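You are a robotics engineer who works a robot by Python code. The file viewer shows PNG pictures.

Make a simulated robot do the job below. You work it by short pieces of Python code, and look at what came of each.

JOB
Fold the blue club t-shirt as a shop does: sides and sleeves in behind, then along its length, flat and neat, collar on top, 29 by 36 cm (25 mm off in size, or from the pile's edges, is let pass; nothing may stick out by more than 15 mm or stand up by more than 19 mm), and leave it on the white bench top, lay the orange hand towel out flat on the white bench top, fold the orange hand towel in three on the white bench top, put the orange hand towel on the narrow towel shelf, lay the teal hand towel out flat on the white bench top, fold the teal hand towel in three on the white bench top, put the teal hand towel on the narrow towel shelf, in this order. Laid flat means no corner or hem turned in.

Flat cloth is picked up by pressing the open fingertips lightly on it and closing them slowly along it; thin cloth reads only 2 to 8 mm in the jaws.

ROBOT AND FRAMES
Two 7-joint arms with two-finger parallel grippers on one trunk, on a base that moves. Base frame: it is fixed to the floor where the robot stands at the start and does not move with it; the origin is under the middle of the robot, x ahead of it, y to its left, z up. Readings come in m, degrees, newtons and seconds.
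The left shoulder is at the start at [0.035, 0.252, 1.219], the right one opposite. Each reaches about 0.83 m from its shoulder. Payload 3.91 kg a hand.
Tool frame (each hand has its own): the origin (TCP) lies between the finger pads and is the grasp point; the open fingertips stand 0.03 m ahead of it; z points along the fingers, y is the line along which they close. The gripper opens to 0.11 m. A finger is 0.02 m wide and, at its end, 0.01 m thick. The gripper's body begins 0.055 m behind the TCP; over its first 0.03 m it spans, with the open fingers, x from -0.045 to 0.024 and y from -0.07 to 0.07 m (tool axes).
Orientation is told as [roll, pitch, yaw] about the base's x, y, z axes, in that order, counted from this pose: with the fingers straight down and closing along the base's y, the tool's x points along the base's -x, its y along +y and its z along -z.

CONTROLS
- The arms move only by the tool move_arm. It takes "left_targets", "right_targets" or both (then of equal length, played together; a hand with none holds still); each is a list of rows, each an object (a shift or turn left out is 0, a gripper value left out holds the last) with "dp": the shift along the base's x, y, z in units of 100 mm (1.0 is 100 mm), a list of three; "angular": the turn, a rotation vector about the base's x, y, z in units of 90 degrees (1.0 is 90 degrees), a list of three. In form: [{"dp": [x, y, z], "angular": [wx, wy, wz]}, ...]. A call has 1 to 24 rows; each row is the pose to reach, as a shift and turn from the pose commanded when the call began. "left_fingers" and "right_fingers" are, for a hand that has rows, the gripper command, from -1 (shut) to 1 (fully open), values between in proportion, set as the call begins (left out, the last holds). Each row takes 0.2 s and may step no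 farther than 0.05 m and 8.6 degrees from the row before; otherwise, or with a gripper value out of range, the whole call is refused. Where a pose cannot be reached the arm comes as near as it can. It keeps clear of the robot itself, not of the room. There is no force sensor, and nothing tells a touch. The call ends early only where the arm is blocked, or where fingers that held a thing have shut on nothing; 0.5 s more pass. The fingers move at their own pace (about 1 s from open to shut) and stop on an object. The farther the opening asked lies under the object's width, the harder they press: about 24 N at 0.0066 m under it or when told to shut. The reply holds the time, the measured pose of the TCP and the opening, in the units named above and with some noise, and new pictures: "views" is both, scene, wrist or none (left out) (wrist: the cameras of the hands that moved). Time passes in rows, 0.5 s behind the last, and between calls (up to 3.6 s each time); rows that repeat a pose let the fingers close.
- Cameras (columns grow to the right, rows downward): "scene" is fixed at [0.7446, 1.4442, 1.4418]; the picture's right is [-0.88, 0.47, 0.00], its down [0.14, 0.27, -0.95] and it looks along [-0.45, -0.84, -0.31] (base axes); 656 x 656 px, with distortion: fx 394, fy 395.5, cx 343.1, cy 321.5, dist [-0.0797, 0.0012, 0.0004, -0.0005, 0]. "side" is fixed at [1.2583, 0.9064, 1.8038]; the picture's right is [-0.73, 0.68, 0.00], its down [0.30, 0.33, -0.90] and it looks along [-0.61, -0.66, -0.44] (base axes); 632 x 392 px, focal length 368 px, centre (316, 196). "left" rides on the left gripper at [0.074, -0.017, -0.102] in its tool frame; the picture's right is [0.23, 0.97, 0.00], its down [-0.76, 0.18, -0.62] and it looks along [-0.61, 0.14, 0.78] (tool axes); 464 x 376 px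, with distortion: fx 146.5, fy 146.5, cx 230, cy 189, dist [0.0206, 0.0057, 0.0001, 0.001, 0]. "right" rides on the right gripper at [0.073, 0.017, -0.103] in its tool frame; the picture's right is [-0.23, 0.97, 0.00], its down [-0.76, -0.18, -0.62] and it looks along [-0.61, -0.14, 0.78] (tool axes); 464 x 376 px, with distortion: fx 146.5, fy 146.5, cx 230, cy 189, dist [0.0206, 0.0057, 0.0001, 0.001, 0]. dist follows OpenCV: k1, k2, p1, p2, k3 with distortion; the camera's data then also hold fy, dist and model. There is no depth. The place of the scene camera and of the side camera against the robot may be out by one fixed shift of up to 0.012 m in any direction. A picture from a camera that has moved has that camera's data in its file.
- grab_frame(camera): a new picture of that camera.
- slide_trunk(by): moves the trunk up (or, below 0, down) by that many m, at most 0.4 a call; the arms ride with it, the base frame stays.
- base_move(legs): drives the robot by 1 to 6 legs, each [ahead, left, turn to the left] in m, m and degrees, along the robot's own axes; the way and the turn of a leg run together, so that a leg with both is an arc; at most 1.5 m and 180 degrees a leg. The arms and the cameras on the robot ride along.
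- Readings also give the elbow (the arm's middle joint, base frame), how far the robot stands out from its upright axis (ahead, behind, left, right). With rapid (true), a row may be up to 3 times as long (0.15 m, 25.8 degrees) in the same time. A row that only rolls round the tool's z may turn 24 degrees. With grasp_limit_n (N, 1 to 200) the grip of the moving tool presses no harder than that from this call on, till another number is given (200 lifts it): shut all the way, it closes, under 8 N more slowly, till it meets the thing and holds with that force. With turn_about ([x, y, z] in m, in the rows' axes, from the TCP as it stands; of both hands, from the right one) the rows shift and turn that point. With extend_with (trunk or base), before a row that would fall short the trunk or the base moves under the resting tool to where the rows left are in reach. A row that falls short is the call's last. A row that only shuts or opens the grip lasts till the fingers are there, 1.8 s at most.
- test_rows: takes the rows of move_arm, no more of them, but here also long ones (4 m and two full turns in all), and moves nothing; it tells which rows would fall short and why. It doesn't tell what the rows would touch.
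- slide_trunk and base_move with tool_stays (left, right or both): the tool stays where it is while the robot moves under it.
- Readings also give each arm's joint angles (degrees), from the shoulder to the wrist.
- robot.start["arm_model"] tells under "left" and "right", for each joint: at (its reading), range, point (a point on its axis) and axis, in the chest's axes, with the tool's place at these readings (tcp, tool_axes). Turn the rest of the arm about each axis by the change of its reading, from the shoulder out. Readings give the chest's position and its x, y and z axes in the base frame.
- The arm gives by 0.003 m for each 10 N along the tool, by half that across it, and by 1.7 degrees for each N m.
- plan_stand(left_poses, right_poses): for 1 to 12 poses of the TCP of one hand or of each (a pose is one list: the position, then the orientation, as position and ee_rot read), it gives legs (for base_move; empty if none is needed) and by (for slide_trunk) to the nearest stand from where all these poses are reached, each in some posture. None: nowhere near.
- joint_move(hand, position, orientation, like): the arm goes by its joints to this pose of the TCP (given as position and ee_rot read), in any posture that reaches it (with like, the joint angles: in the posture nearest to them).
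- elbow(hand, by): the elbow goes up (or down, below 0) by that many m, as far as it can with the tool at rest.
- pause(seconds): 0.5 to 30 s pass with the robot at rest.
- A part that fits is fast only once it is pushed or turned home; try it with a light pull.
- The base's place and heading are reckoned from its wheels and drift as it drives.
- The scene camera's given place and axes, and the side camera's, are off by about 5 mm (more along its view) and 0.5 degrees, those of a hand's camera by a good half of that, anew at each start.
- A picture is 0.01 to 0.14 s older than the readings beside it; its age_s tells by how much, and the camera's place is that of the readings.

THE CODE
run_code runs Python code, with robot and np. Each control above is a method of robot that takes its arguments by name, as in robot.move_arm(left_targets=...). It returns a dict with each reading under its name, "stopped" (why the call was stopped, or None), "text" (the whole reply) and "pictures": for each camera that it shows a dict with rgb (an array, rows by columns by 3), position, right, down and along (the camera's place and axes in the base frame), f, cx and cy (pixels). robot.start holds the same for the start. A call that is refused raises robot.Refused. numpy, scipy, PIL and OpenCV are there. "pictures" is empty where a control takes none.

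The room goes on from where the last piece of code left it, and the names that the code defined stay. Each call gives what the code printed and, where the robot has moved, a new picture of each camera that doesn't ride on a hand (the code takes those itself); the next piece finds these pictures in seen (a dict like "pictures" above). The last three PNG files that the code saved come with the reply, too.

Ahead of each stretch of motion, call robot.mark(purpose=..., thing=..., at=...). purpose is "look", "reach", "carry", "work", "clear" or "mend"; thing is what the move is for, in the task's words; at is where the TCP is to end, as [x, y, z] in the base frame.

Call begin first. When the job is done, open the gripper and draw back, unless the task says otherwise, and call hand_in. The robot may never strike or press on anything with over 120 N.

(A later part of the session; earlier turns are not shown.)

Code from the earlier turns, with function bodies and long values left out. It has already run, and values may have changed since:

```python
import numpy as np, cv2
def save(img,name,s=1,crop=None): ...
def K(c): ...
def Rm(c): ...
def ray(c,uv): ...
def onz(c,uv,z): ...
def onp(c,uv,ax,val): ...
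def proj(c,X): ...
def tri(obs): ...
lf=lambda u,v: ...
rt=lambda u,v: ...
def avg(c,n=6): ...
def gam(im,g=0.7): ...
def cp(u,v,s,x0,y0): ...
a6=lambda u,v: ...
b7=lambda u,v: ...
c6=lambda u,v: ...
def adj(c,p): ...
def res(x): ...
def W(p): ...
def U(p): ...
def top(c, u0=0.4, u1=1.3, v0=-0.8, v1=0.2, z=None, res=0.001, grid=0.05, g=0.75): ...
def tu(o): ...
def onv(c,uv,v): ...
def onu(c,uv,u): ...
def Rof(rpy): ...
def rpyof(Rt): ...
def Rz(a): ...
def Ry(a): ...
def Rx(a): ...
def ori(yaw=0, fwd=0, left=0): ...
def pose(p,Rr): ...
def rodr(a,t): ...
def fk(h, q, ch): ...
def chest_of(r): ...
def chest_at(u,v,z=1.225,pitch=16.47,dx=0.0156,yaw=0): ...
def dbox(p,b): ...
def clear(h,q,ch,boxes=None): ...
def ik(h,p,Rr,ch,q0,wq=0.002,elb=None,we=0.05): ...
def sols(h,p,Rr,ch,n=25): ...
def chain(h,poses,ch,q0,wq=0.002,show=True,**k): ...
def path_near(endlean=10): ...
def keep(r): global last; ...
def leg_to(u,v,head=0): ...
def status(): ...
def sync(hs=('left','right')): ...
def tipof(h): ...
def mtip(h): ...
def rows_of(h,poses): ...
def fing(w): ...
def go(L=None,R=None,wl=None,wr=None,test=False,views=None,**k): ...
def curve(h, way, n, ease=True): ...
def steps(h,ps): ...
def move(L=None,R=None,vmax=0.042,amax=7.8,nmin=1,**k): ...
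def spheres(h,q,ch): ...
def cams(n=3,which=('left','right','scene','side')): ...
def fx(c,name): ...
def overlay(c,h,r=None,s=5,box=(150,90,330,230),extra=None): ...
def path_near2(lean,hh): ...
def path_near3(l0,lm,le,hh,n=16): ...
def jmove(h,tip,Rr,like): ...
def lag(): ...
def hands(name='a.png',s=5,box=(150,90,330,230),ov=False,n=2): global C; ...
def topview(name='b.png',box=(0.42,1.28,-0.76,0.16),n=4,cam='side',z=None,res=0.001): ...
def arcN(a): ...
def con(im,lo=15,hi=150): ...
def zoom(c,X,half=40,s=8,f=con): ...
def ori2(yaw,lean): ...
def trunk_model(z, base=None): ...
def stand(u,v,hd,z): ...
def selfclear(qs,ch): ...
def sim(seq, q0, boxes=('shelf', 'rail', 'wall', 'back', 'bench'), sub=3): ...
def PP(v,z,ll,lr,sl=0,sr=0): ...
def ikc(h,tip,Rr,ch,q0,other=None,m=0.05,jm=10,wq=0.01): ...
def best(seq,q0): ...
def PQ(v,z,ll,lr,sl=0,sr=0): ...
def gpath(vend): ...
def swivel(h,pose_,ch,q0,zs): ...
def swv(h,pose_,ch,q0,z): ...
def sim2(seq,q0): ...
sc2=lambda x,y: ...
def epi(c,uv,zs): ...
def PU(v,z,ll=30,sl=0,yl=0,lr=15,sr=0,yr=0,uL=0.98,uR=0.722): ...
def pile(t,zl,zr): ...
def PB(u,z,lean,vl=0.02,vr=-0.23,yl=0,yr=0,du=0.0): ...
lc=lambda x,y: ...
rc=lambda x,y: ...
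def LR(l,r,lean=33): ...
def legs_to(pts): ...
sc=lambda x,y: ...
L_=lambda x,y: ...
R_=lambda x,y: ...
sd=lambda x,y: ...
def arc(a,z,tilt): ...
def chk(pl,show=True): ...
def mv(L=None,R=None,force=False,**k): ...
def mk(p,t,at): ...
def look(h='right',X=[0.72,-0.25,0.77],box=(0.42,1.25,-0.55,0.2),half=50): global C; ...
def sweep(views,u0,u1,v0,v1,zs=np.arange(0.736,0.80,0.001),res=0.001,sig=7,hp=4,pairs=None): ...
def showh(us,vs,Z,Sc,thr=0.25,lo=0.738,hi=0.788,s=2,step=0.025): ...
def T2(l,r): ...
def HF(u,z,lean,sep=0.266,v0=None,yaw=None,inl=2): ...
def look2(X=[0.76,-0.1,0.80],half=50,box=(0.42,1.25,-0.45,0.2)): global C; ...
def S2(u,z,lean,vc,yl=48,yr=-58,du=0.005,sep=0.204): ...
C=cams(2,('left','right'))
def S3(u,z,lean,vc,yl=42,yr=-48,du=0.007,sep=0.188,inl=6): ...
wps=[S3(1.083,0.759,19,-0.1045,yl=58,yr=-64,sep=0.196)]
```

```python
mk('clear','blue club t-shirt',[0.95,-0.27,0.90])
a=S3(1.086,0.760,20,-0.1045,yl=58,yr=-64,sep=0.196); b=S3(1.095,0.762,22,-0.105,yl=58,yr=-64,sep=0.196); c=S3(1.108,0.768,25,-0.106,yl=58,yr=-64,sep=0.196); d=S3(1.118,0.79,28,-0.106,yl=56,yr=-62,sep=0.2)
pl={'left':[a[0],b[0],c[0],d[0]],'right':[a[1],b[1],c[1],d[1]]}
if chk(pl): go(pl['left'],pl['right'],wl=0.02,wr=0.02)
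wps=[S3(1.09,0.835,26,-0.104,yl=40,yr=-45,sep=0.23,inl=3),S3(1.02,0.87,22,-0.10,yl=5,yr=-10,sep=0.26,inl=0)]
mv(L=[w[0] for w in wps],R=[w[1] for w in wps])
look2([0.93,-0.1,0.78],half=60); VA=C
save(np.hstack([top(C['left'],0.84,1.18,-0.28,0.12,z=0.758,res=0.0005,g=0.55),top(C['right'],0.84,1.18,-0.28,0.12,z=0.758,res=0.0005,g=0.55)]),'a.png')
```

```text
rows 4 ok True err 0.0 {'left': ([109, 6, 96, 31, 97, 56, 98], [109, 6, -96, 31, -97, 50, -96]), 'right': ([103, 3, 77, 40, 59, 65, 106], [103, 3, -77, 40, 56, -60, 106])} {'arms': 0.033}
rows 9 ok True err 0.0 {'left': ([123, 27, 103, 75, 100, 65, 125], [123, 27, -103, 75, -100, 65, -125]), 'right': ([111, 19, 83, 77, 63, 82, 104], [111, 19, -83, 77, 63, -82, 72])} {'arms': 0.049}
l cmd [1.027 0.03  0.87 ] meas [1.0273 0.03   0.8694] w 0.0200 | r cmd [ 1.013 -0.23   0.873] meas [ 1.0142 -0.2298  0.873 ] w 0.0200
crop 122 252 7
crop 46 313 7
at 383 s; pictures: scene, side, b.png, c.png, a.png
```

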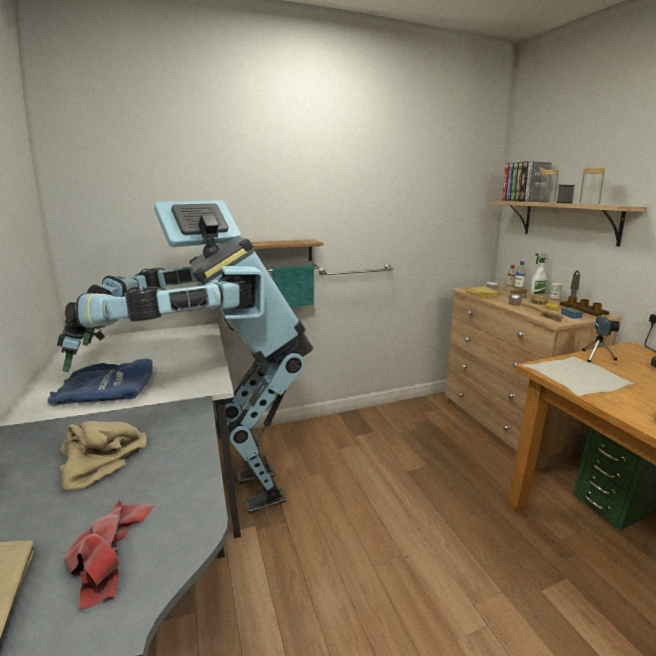

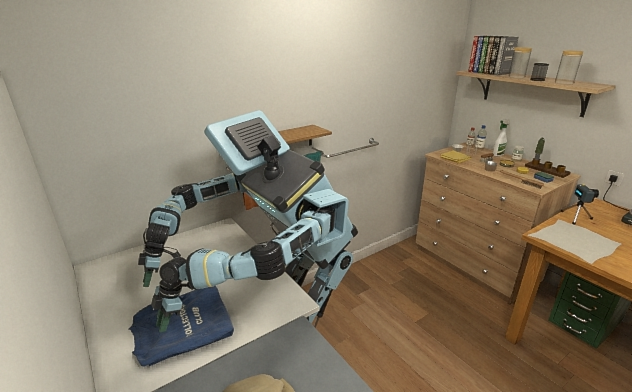

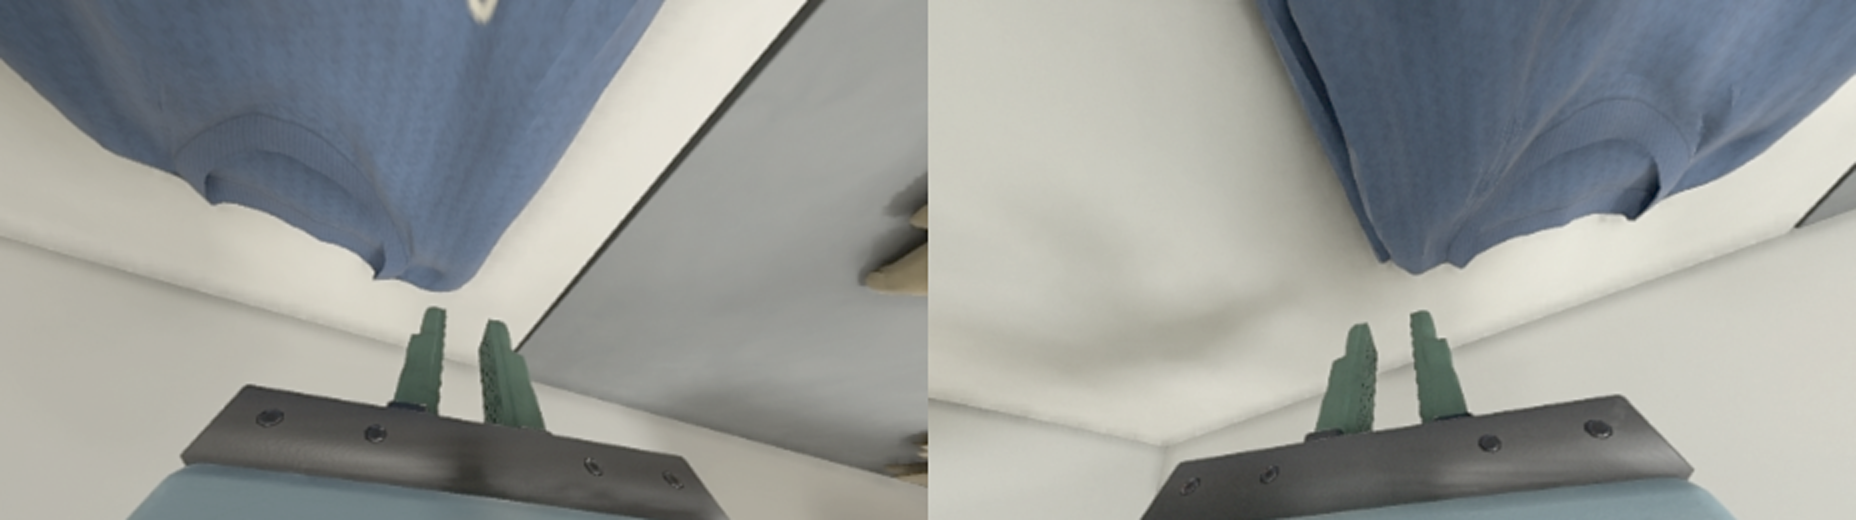

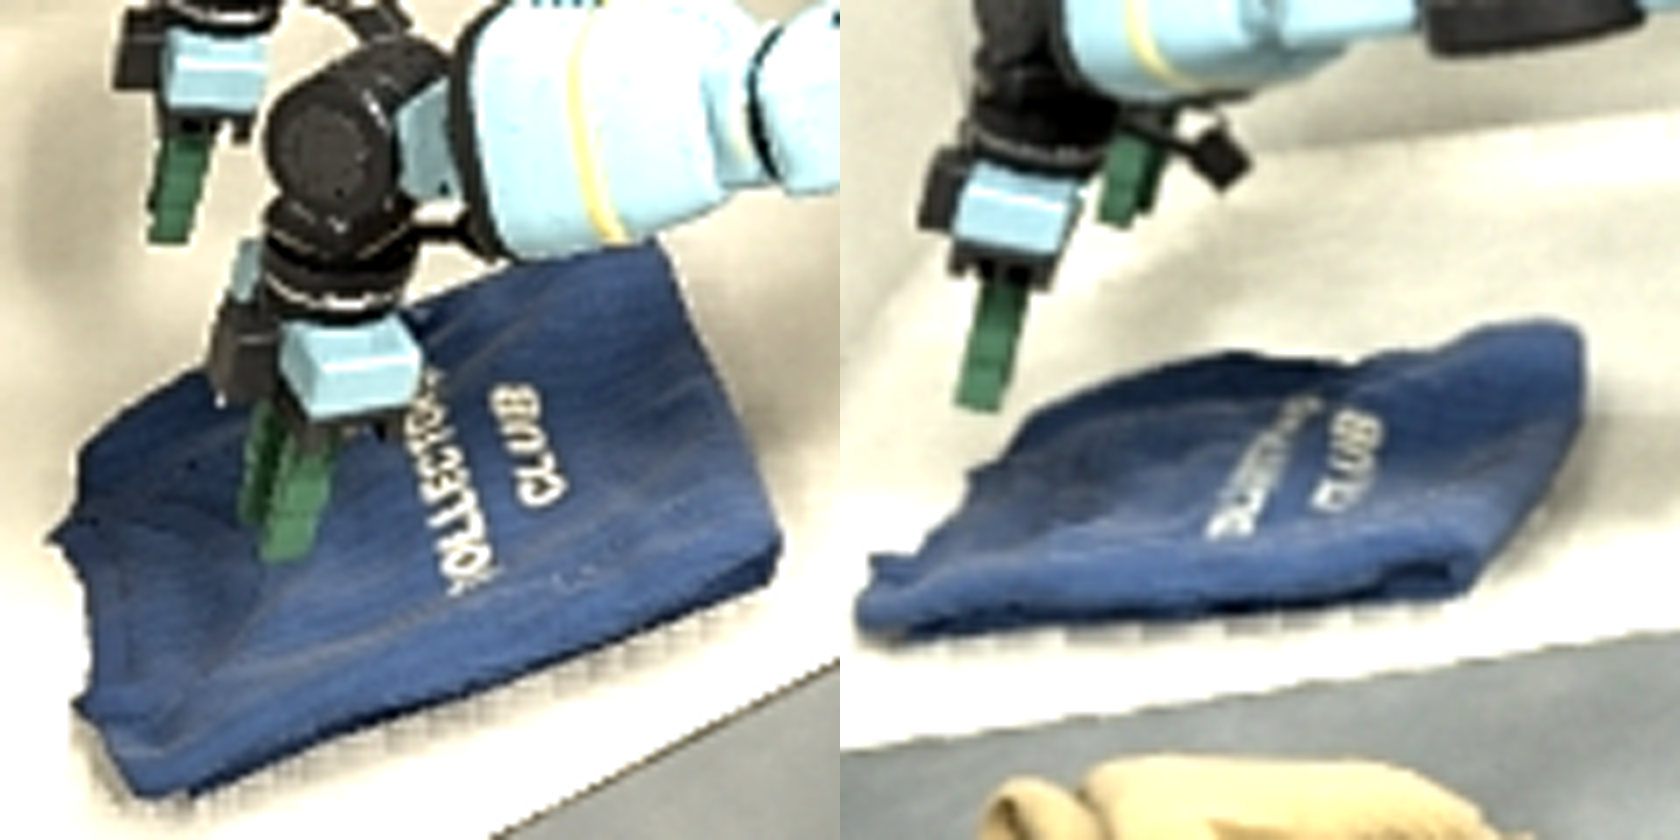

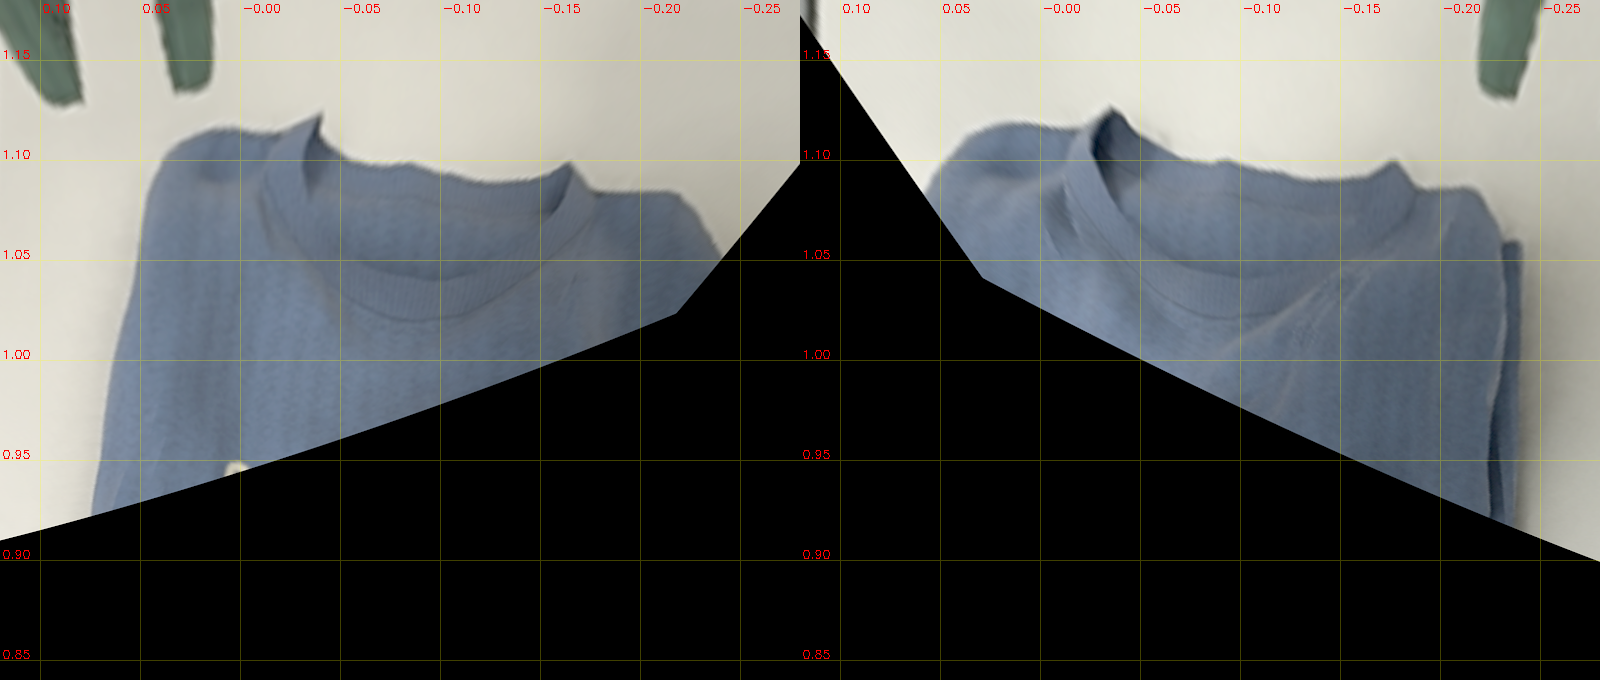

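```python
status()
```

```text
t 382.8 base [ 0.3467 -0.1709] 2.8 chest [ 0.3997 -0.1689  1.1192] pitch 29.1
left tip [1.0273 0.03   0.8694] rpy [ -2.  -21.7   5.1] w 0.02 [ 124.   27. -104.   75. -100.   64. -126.] elb [0.71 0.22 1.13] ('back', 0.213)
right tip [ 1.0142 -0.2298  0.873 ] rpy [  4.  -22.  -10.9] w 0.02 [112.  19. -85.  77.  63. -81.  72.] elb [ 0.75 -0.48  1.07] ('shelf', 0.058)
at 383 s; pictures: none, as the robot has not moved
```

```python
C=cams(8)
VA=C
save(np.hstack([top(C['left'],0.70,1.20,-0.32,0.14,z=0.755),top(C['right'],0.70,1.20,-0.32,0.14,z=0.755)]),'a.png',1.6)
save(gam(np.hstack([C['left']['rgb'],C['right']['rgb']]),0.6),'b.png',2)
save(np.hstack([zoom(C['side'],[0.94,-0.09,0.76],70,6),zoom(C['scene'],[0.94,-0.09,0.76],70,6)]),'c.png')
```

```text
crop 111 248 6
crop 34 309 6
at 383 s; pictures: a.png, b.png, c.png
```

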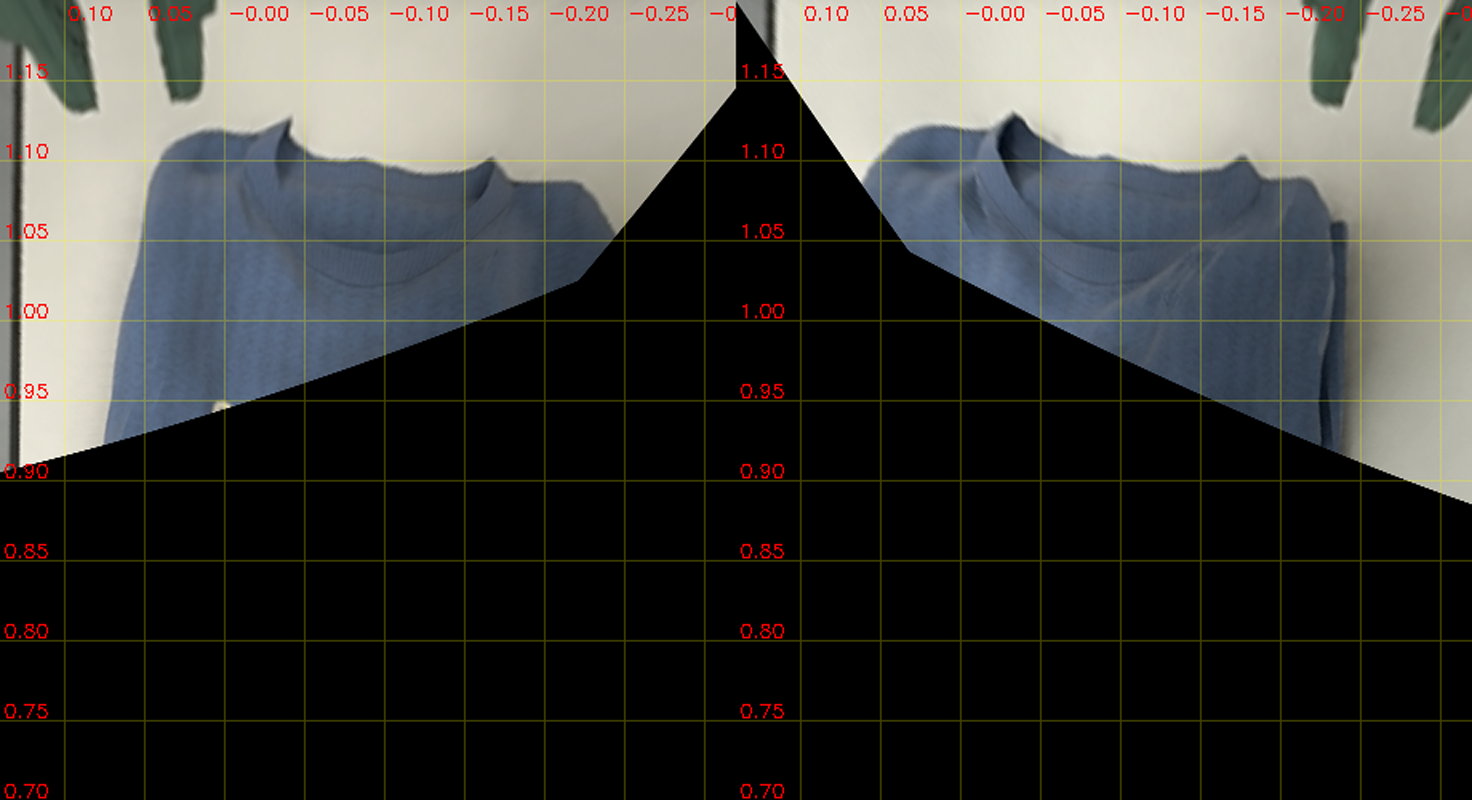

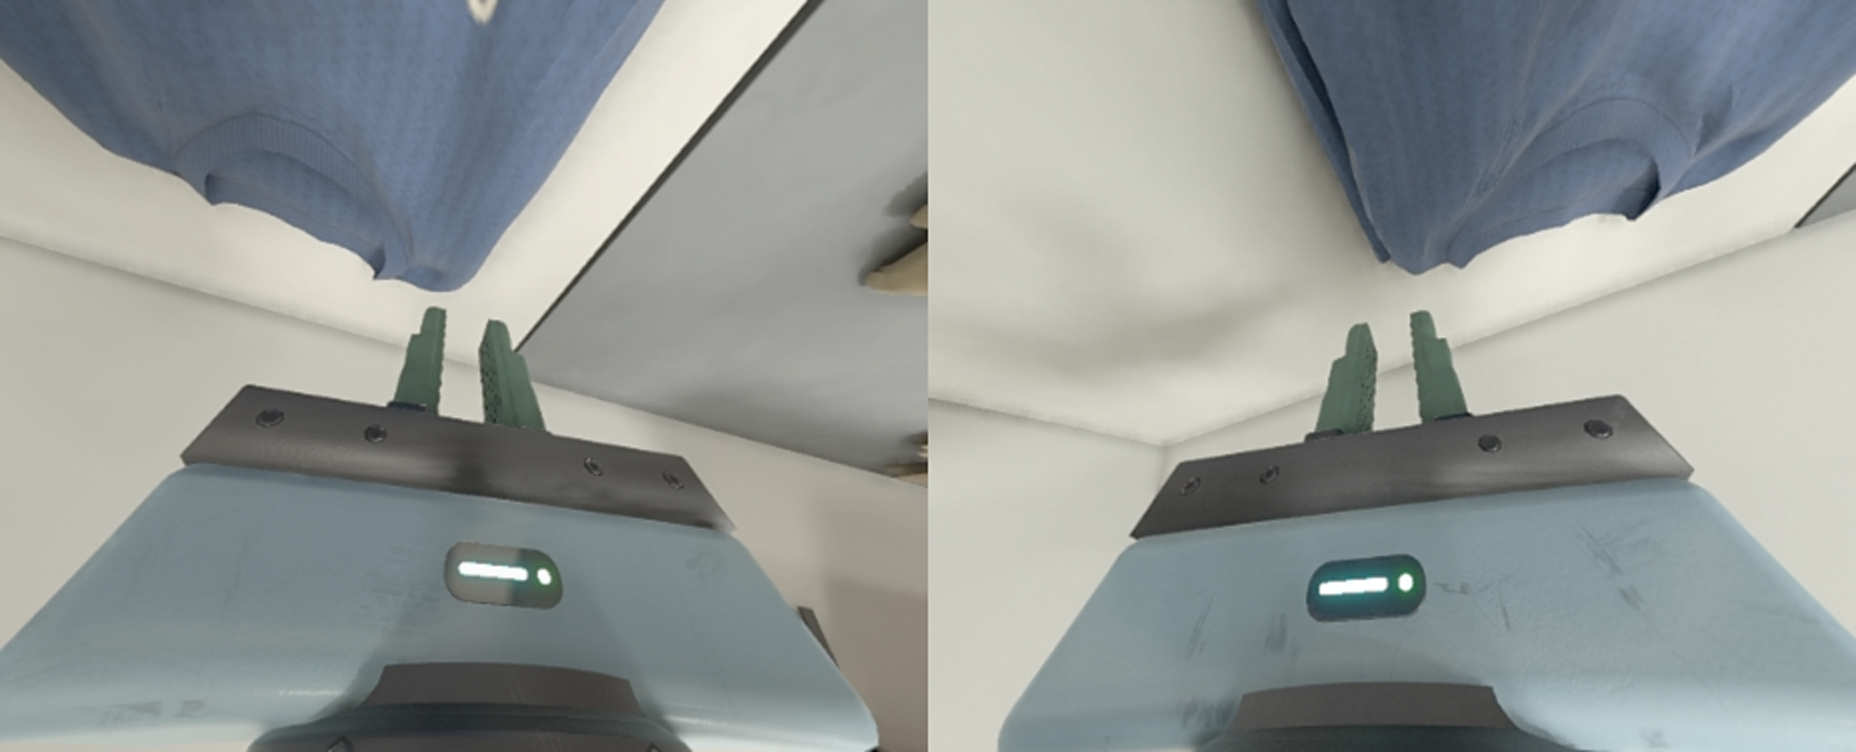

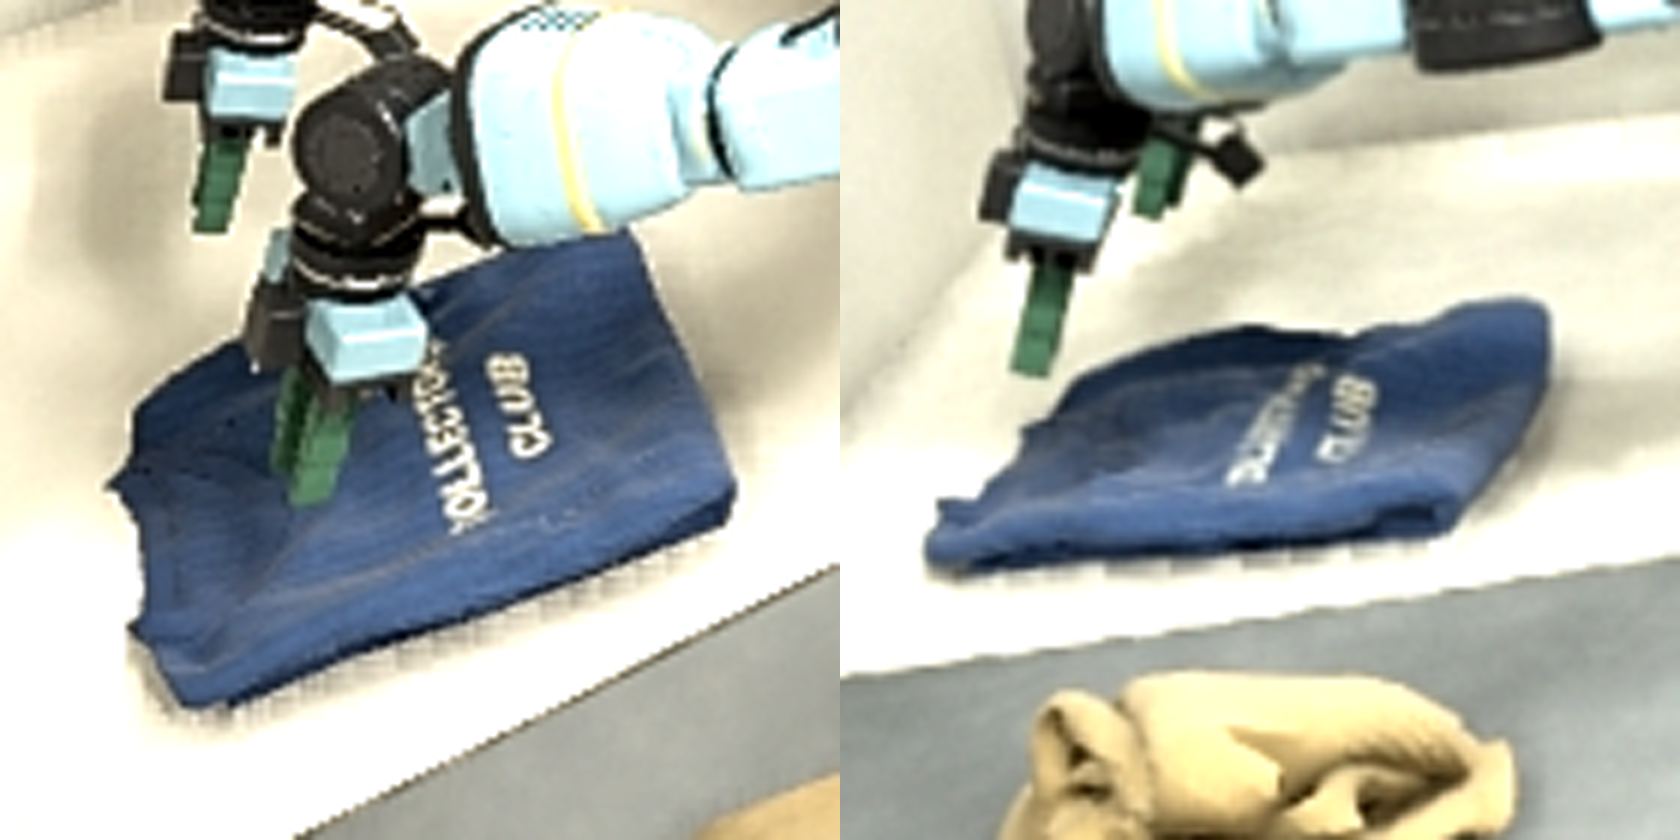

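```python
mk('reach','fold edge of the blue t-shirt',[0.82,-0.09,0.84])
r=mv(L=[([0.88,0.03,0.90],ori(0,0,0))],R=[([0.86,-0.21,0.903],ori(-8,0,0))])
lag(); V1=cams(8)
status()
save(np.hstack([top(V1['left'],0.70,1.20,-0.32,0.14,z=0.755),top(V1['right'],0.70,1.20,-0.32,0.14,z=0.755)]),'a.png',1.6)
save(gam(np.hstack([V1['left']['rgb'],V1['right']['rgb']]),0.6),'b.png',2)
```

```text
rows 5 ok True err 0.0 {'left': ([129, 35, 104, 95, 97, 83, 125], [129, 35, -102, 95, -82, 83, -125]), 'right': ([113, 21, 84, 94, 85, 99, 83], [113, 21, -80, 94, 85, -99, 83])} {}
l cmd [0.88 0.03 0.9 ] meas [0.8804 0.0302 0.9001] w 0.0200 | r cmd [ 0.86  -0.21   0.903] meas [ 0.8602 -0.2106  0.9032] w 0.0200
t 384.3 base [ 0.3467 -0.1709] 2.8 chest [ 0.3996 -0.1689  1.119 ] pitch 29.1
left tip [0.8804 0.0302 0.9001] rpy [-0.1 -0.1 -0.2] w 0.02 [ 130.   35. -103.   95.  -82.   83. -125.] elb [0.68 0.27 1.16] ('back', 0.31)
right tip [ 0.8602 -0.2106  0.9032] rpy [ 0.   0.  -7.9] w 0.02 [112.  21. -79.  94.  84. -99.  83.] elb [ 0.75 -0.5   1.08] ('shelf', 0.058)
at 384 s; pictures: scene, side, a.png, b.png
```

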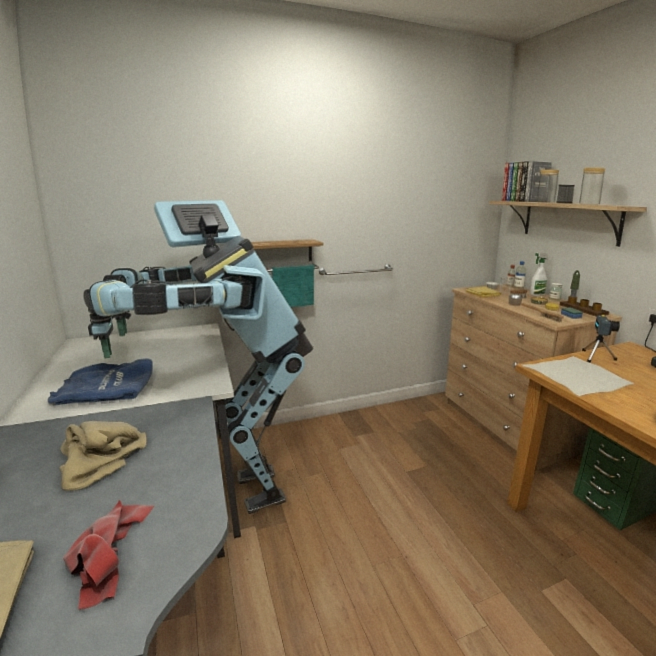

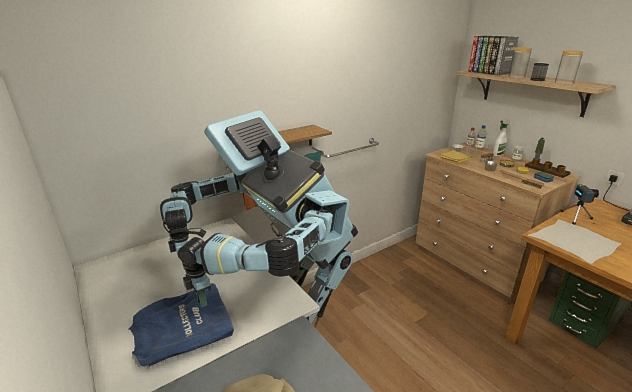

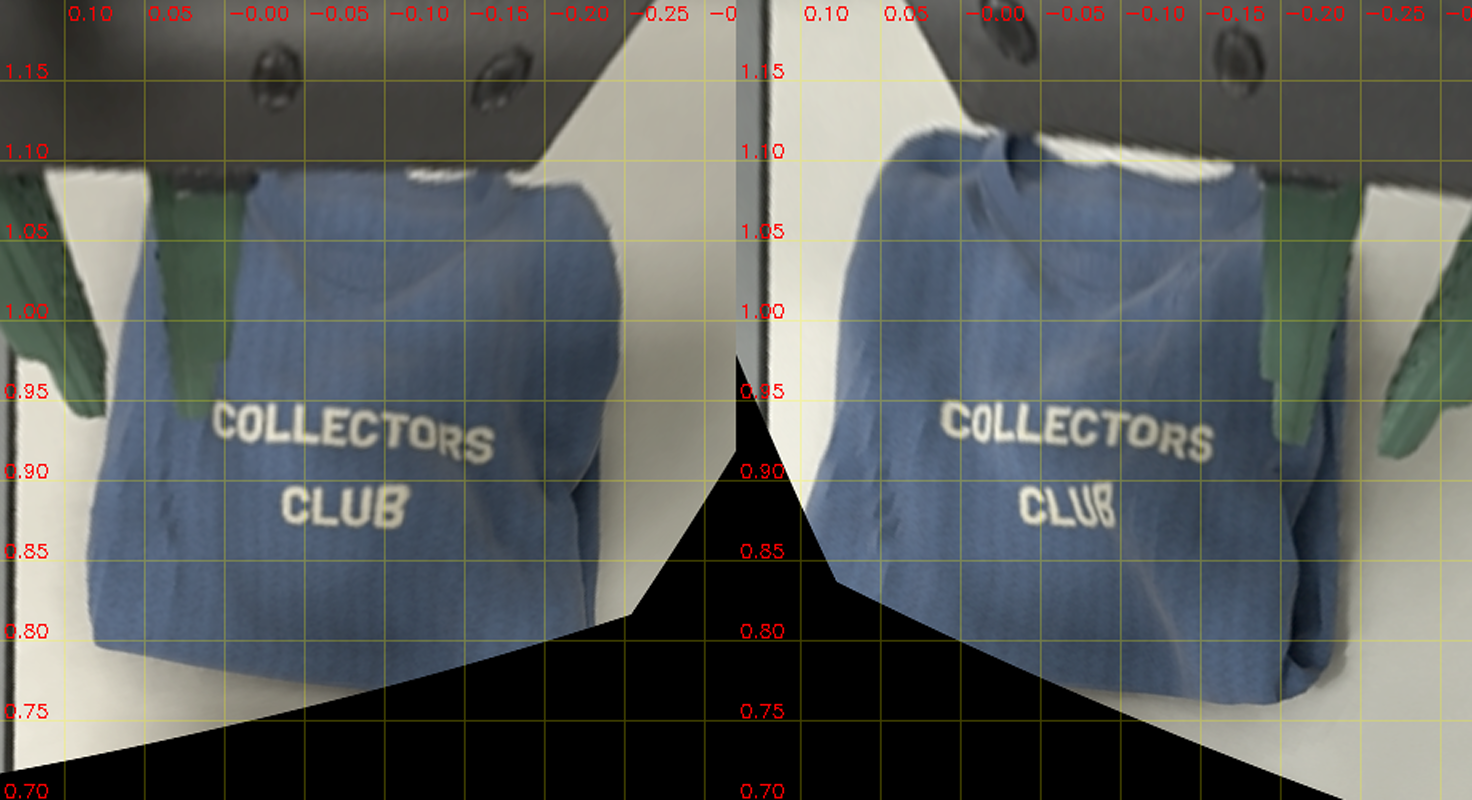

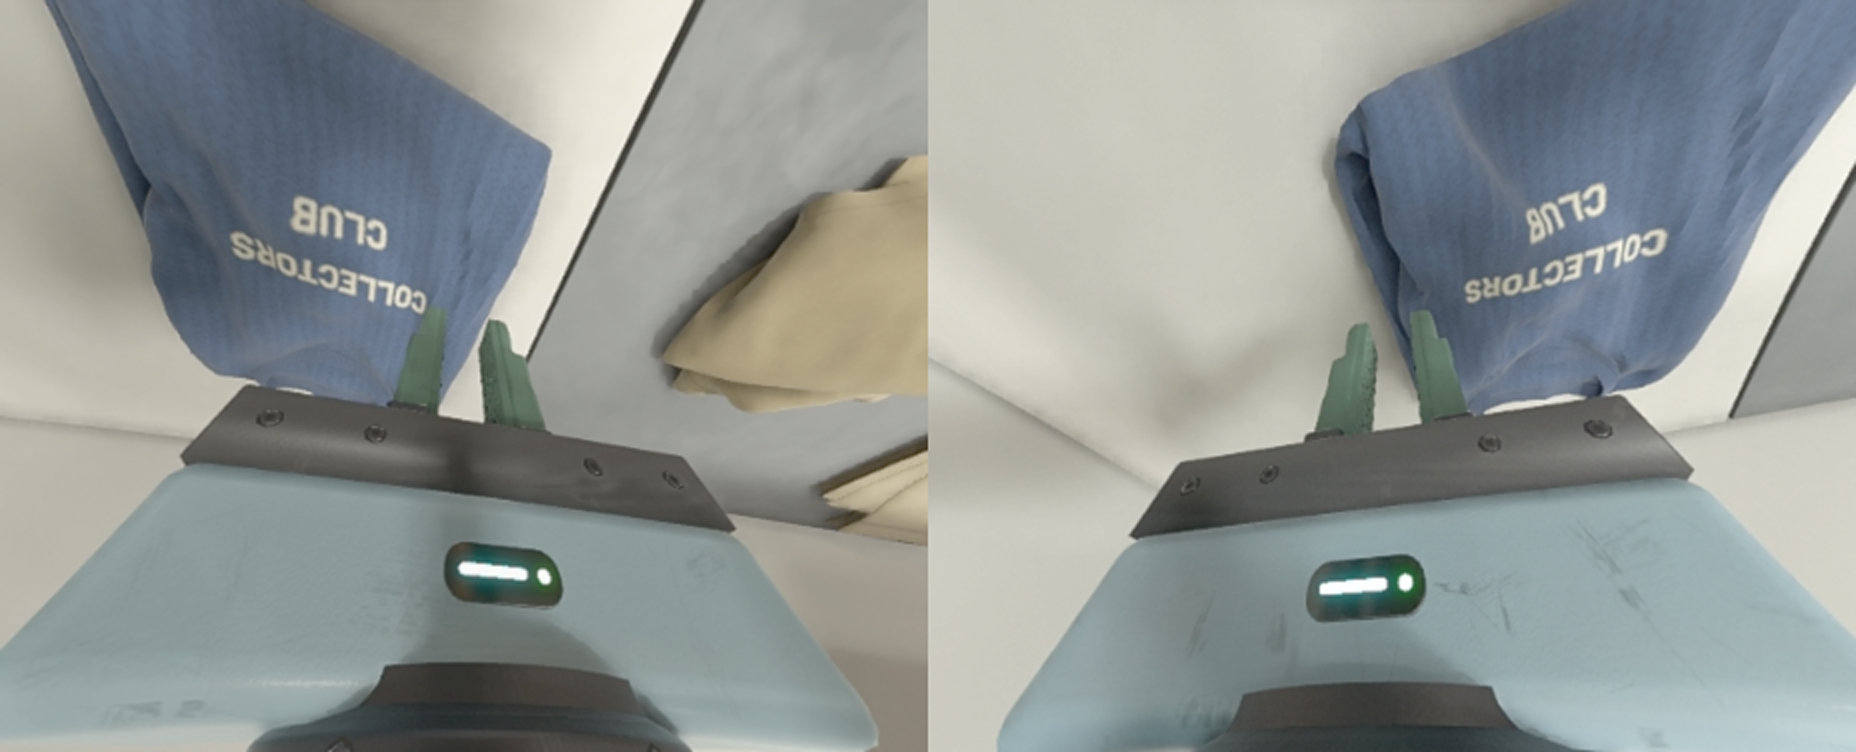

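```python
r=mv(L=[([0.835,0.02,0.885],ori(0,0,0))],R=[([0.815,-0.17,0.893],ori(-6,4,0))],wl=0.06,wr=0.06)
lag(); V2=cams(8)
status()
save(np.hstack([top(V2['left'],0.70,1.20,-0.32,0.14,z=0.755),top(V2['right'],0.70,1.20,-0.32,0.14,z=0.755)]),'a.png',1.6)
save(gam(np.hstack([V2['left']['rgb'],V2['right']['rgb']]),0.6),'b.png',2)
vw=[V1['left'],V2['left'],V1['right'],V2['right']]
a=sweep(vw,0.74,1.14,-0.27,0.11,zs=np.arange(0.736,0.81,0.001),pairs=[(1,0),(3,2),(2,0),(3,1)])
save(showh(*a,hi=0.798,s=3),'c.png')
```

```text
rows 2 ok True err 0.0 {'left': ([129, 38, 104, 106, 84, 82, 120], [129, 38, -104, 106, -84, 81, -116]), 'right': ([112, 19, 81, 103, 82, 98, 93], [111, 17, -81, 103, 80, -98, 93])} {'arms': 0.032}
l cmd [0.835 0.02  0.885] meas [0.8347 0.0199 0.8846] w 0.0599 | r cmd [ 0.815 -0.17   0.893] meas [ 0.8155 -0.1698  0.8921] w 0.0599
t 385.1 base [ 0.3467 -0.1709] 2.8 chest [ 0.3997 -0.169   1.119 ] pitch 29.1
left tip [0.8347 0.0199 0.8846] rpy [-0.1  0.  -0.1] w 0.0599 [ 129.   38. -103.  106.  -85.   81. -116.] elb [0.67 0.28 1.15] ('back', 0.355)
right tip [ 0.8155 -0.1698  0.8921] rpy [ 0.3 -4.1 -6. ] w 0.0599 [111.  17. -81. 103.  80. -98.  93.] elb [ 0.76 -0.47  1.07] ('shelf', 0.058)
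at 385 s; pictures: scene, side, a.png, b.png, c.png
```

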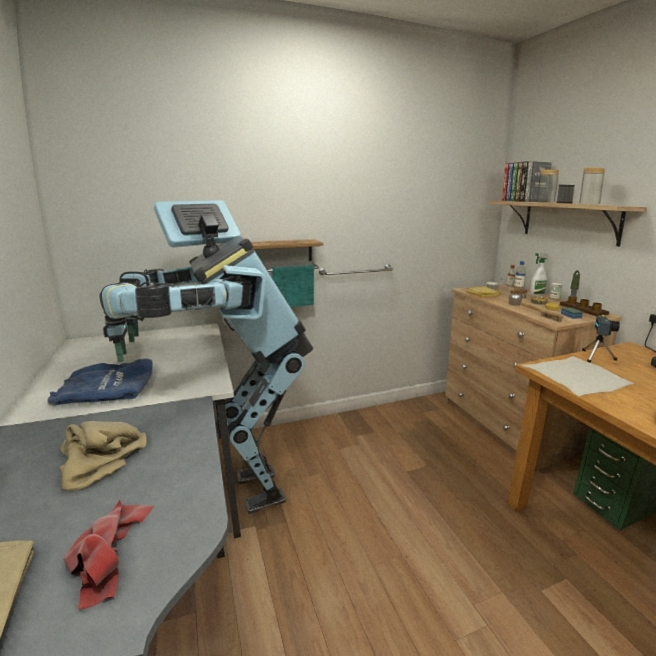

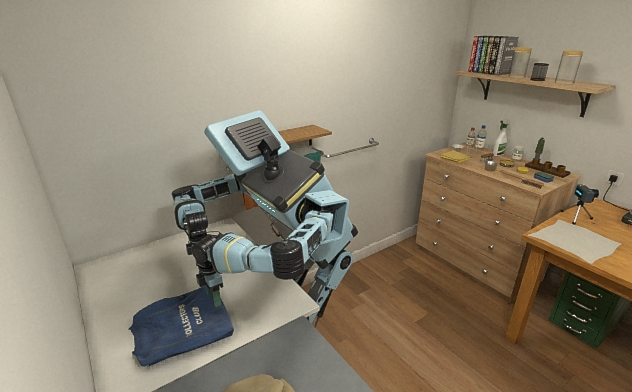

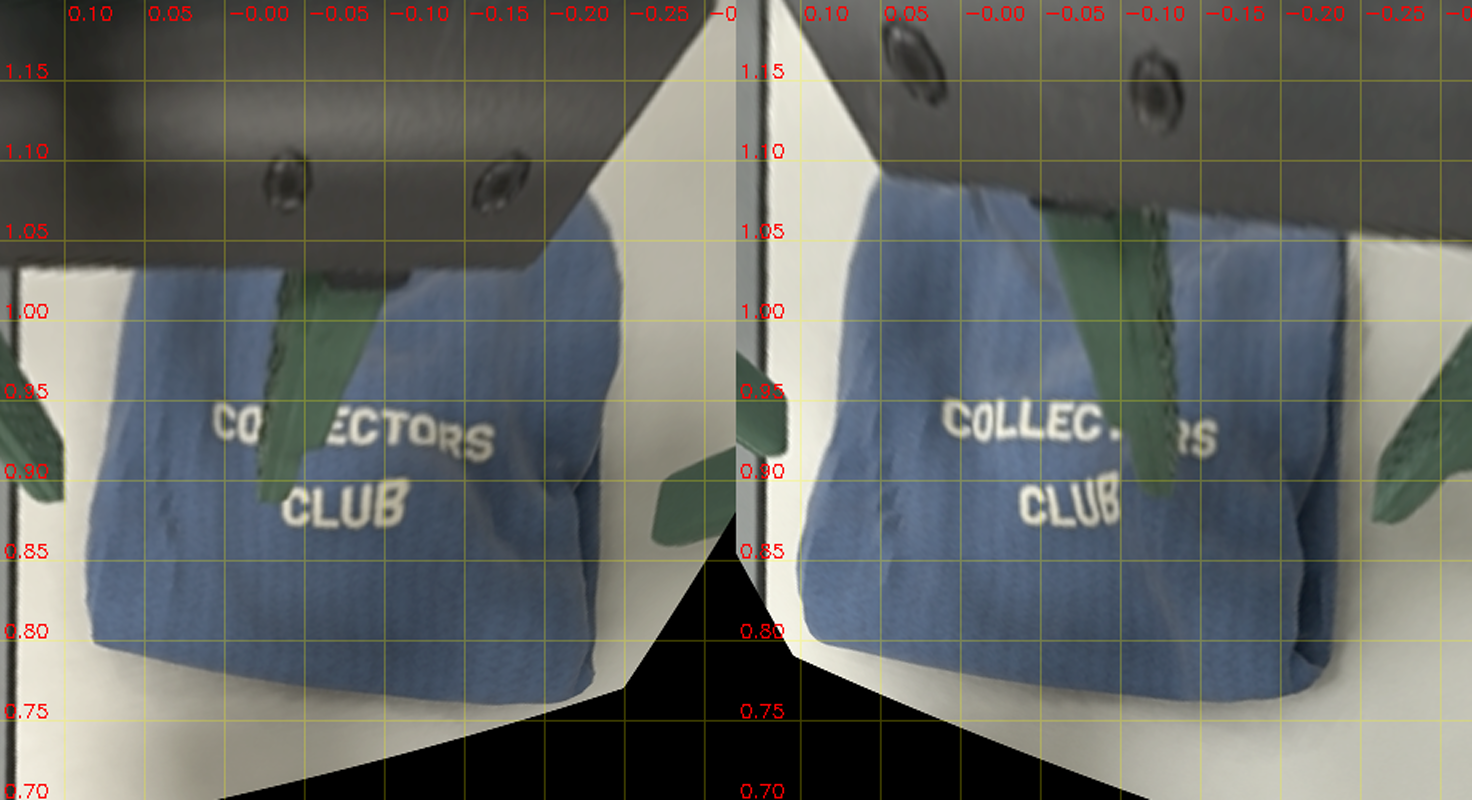

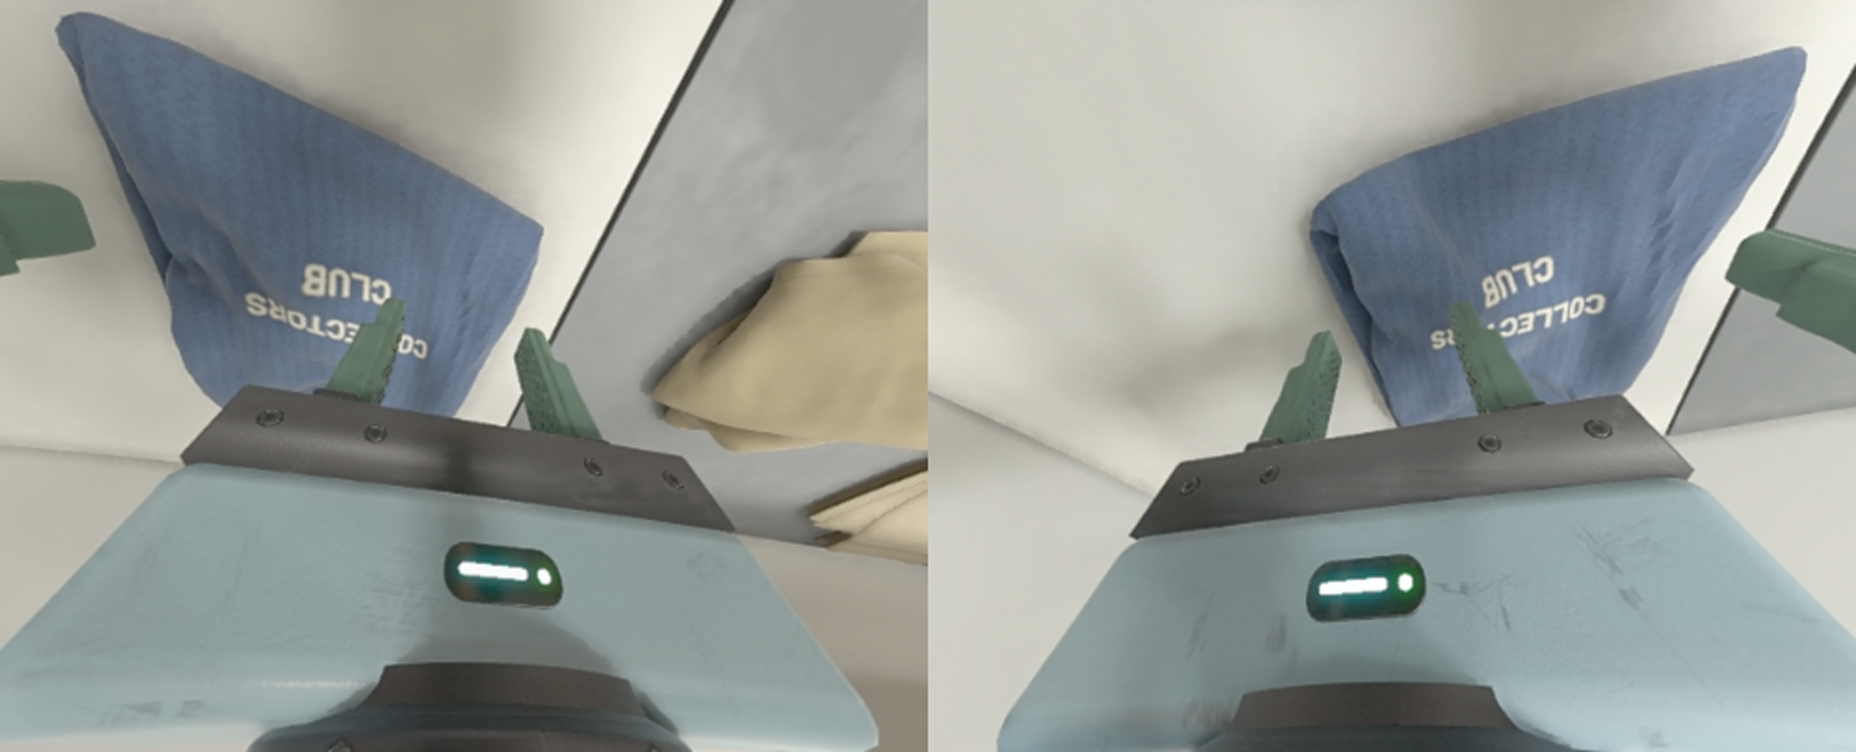

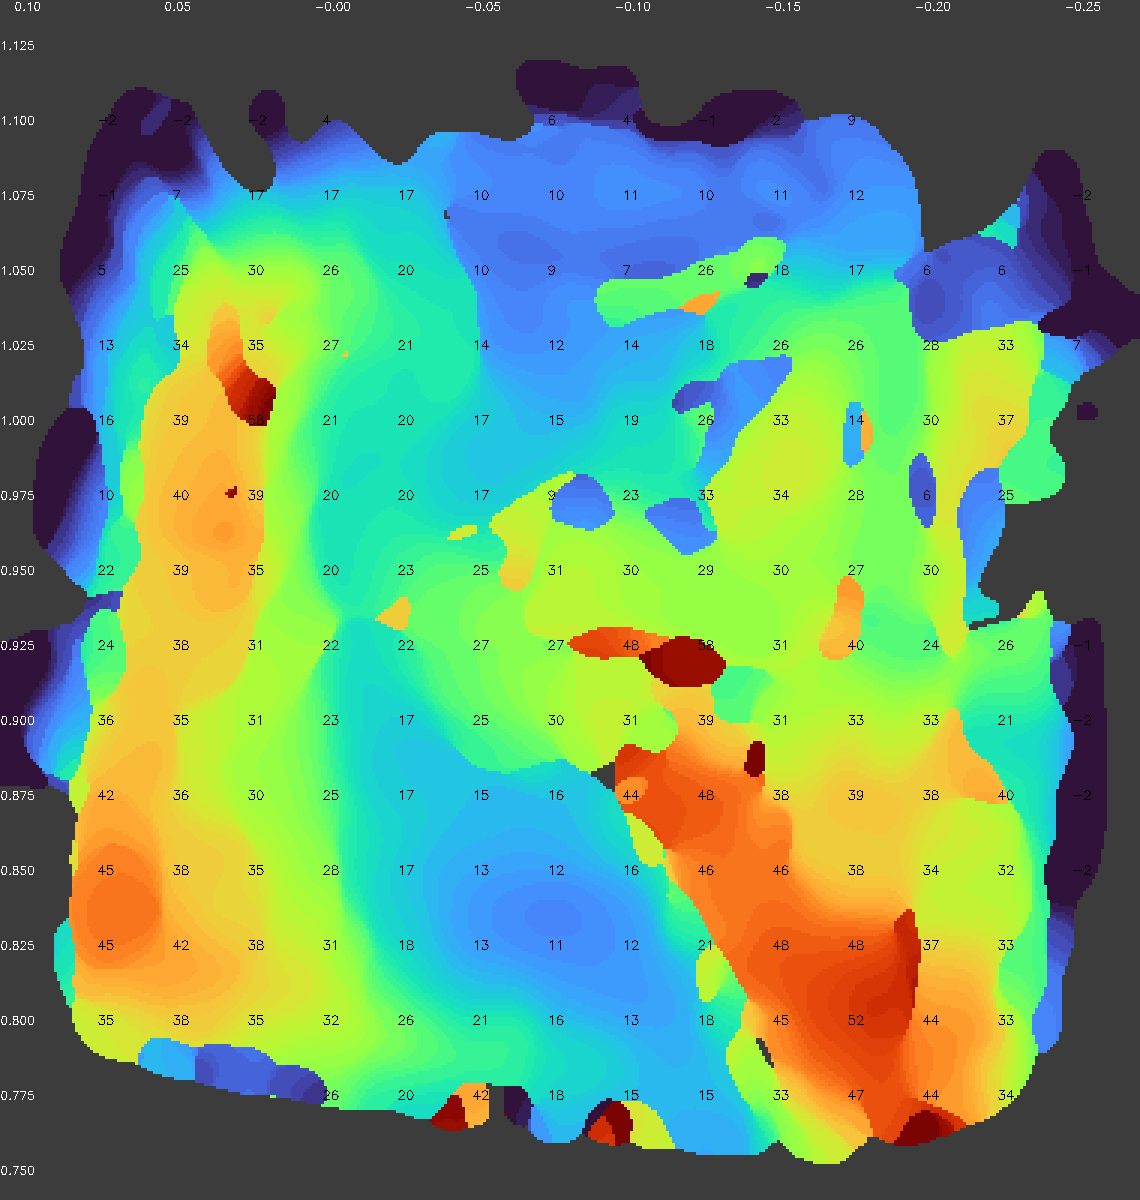

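```python
def patrows(pts,zs,o,up=0.79,first=None):
    rows=[]
    for i,((u,v),z) in enumerate(zip(pts,zs)):
        oo=o[i] if isinstance(o,list) else o
        rows+= [([u,v,up],oo),([u,v,z],oo),([u,v,z],oo),([u,v,up-0.005],oo)]
    return rows
PL=[(0.895,0.057),(0.862,0.057),(0.835,0.055),(0.812,0.05)]
PR=[(0.875,-0.128),(0.845,-0.148),(0.815,-0.170),(0.785,-0.187)]
mk('work','pat the fold of the blue t-shirt flat',[0.80,-0.07,0.78])
oL=ori(0,0,0); oR=ori(-6,4,0)
r=mv(L=[([0.895,0.057,0.80],oL)],R=[([0.875,-0.128,0.805],oR)],wl=0.022,wr=0.03)
```

```text
rows 4 ok True err 0.0 {'left': ([127, 38, 107, 103, 89, 80, 129], [120, 35, -107, 89, -89, 74, -129]), 'right': ([110, 15, 86, 99, 78, 97, 91], [106, 7, -86, 81, 73, -89, 82])} {'arms': 0.027}
at 386 s; pictures: scene, side
```

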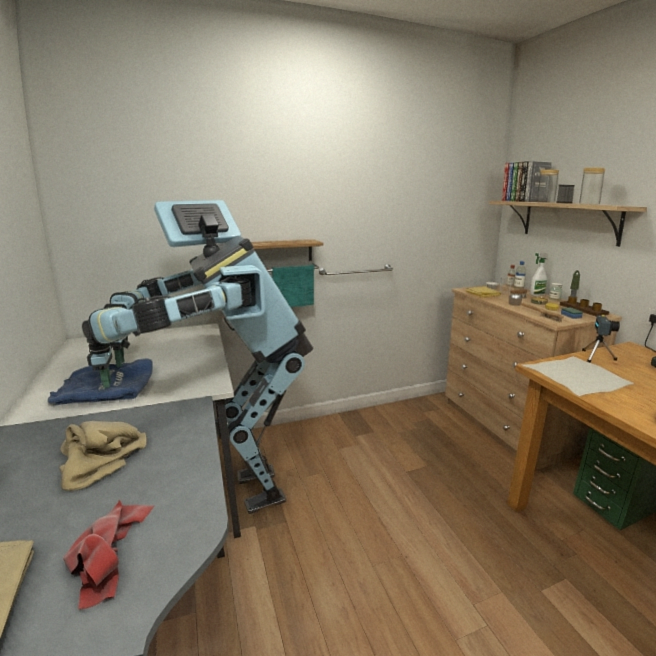

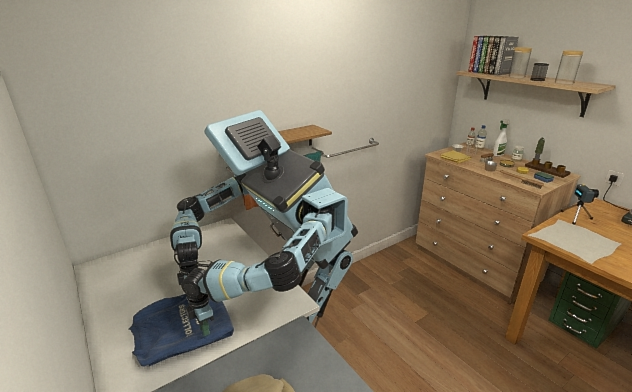

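```python
def pat(P,z,o,up):
    rows=[]
    for i,(u,v) in enumerate(P):
        if i: rows.append(([u,v,up],o))
        rows+=[([u,v,z+0.010],o),([u,v,z],o),([u,v,z],o),([u,v,up-0.006],o)]
    return rows
pl={'left':pat(PL,0.752,oL,0.792),'right':pat(PR,0.7555,oR,0.798)}
if chk(pl):
    r=go(pl['left'],pl['right'])
    r=mv(L=[([0.835,0.02,0.885],ori(0,0,0))],R=[([0.815,-0.17,0.893],ori(-6,4,0))])
    lag(); V2=cams(8)
    save(np.hstack([top(V2['left'],0.70,1.20,-0.32,0.14,z=0.755),top(V2['right'],0.70,1.20,-0.32,0.14,z=0.755)]),'a.png',1.6)
    save(np.hstack([zoom(V2['side'],[0.94,-0.09,0.76],70,6),zoom(V2['scene'],[0.94,-0.09,0.76],70,6)]),'b.png')
    a=sweep([V2['left'],V2['right']],0.74,1.14,-0.27,0.11,zs=np.arange(0.736,0.81,0.001))
    save(showh(*a,hi=0.798,s=3),'c.png')
```

```text
rows 19 ok True err 0.0 {'left': ([120, 43, 110, 109, 99, 73, 130], [119, 43, -109, 109, -96, 73, -116]), 'right': ([104, 21, 91, 109, 72, 91, 96], [102, 21, -89, 108, 70, -90, 96])} {'arms': 0.027}
rows 3 ok True err 0.0 {'left': ([129, 41, 107, 109, 92, 81, 116], [129, 38, -103, 106, -85, 81, -116]), 'right': ([111, 20, 86, 107, 80, 98, 95], [111, 17, -81, 103, 80, -98, 93])} {'arms': 0.032}
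l cmd [0.835 0.02  0.885] meas [0.8353 0.0195 0.8849] w 0.0218 | r cmd [ 0.815 -0.17   0.893] meas [ 0.8159 -0.1697  0.8935] w 0.0300
crop 111 248 6
crop 34 309 6
at 392 s; pictures: scene, side, a.png, b.png, c.png
```

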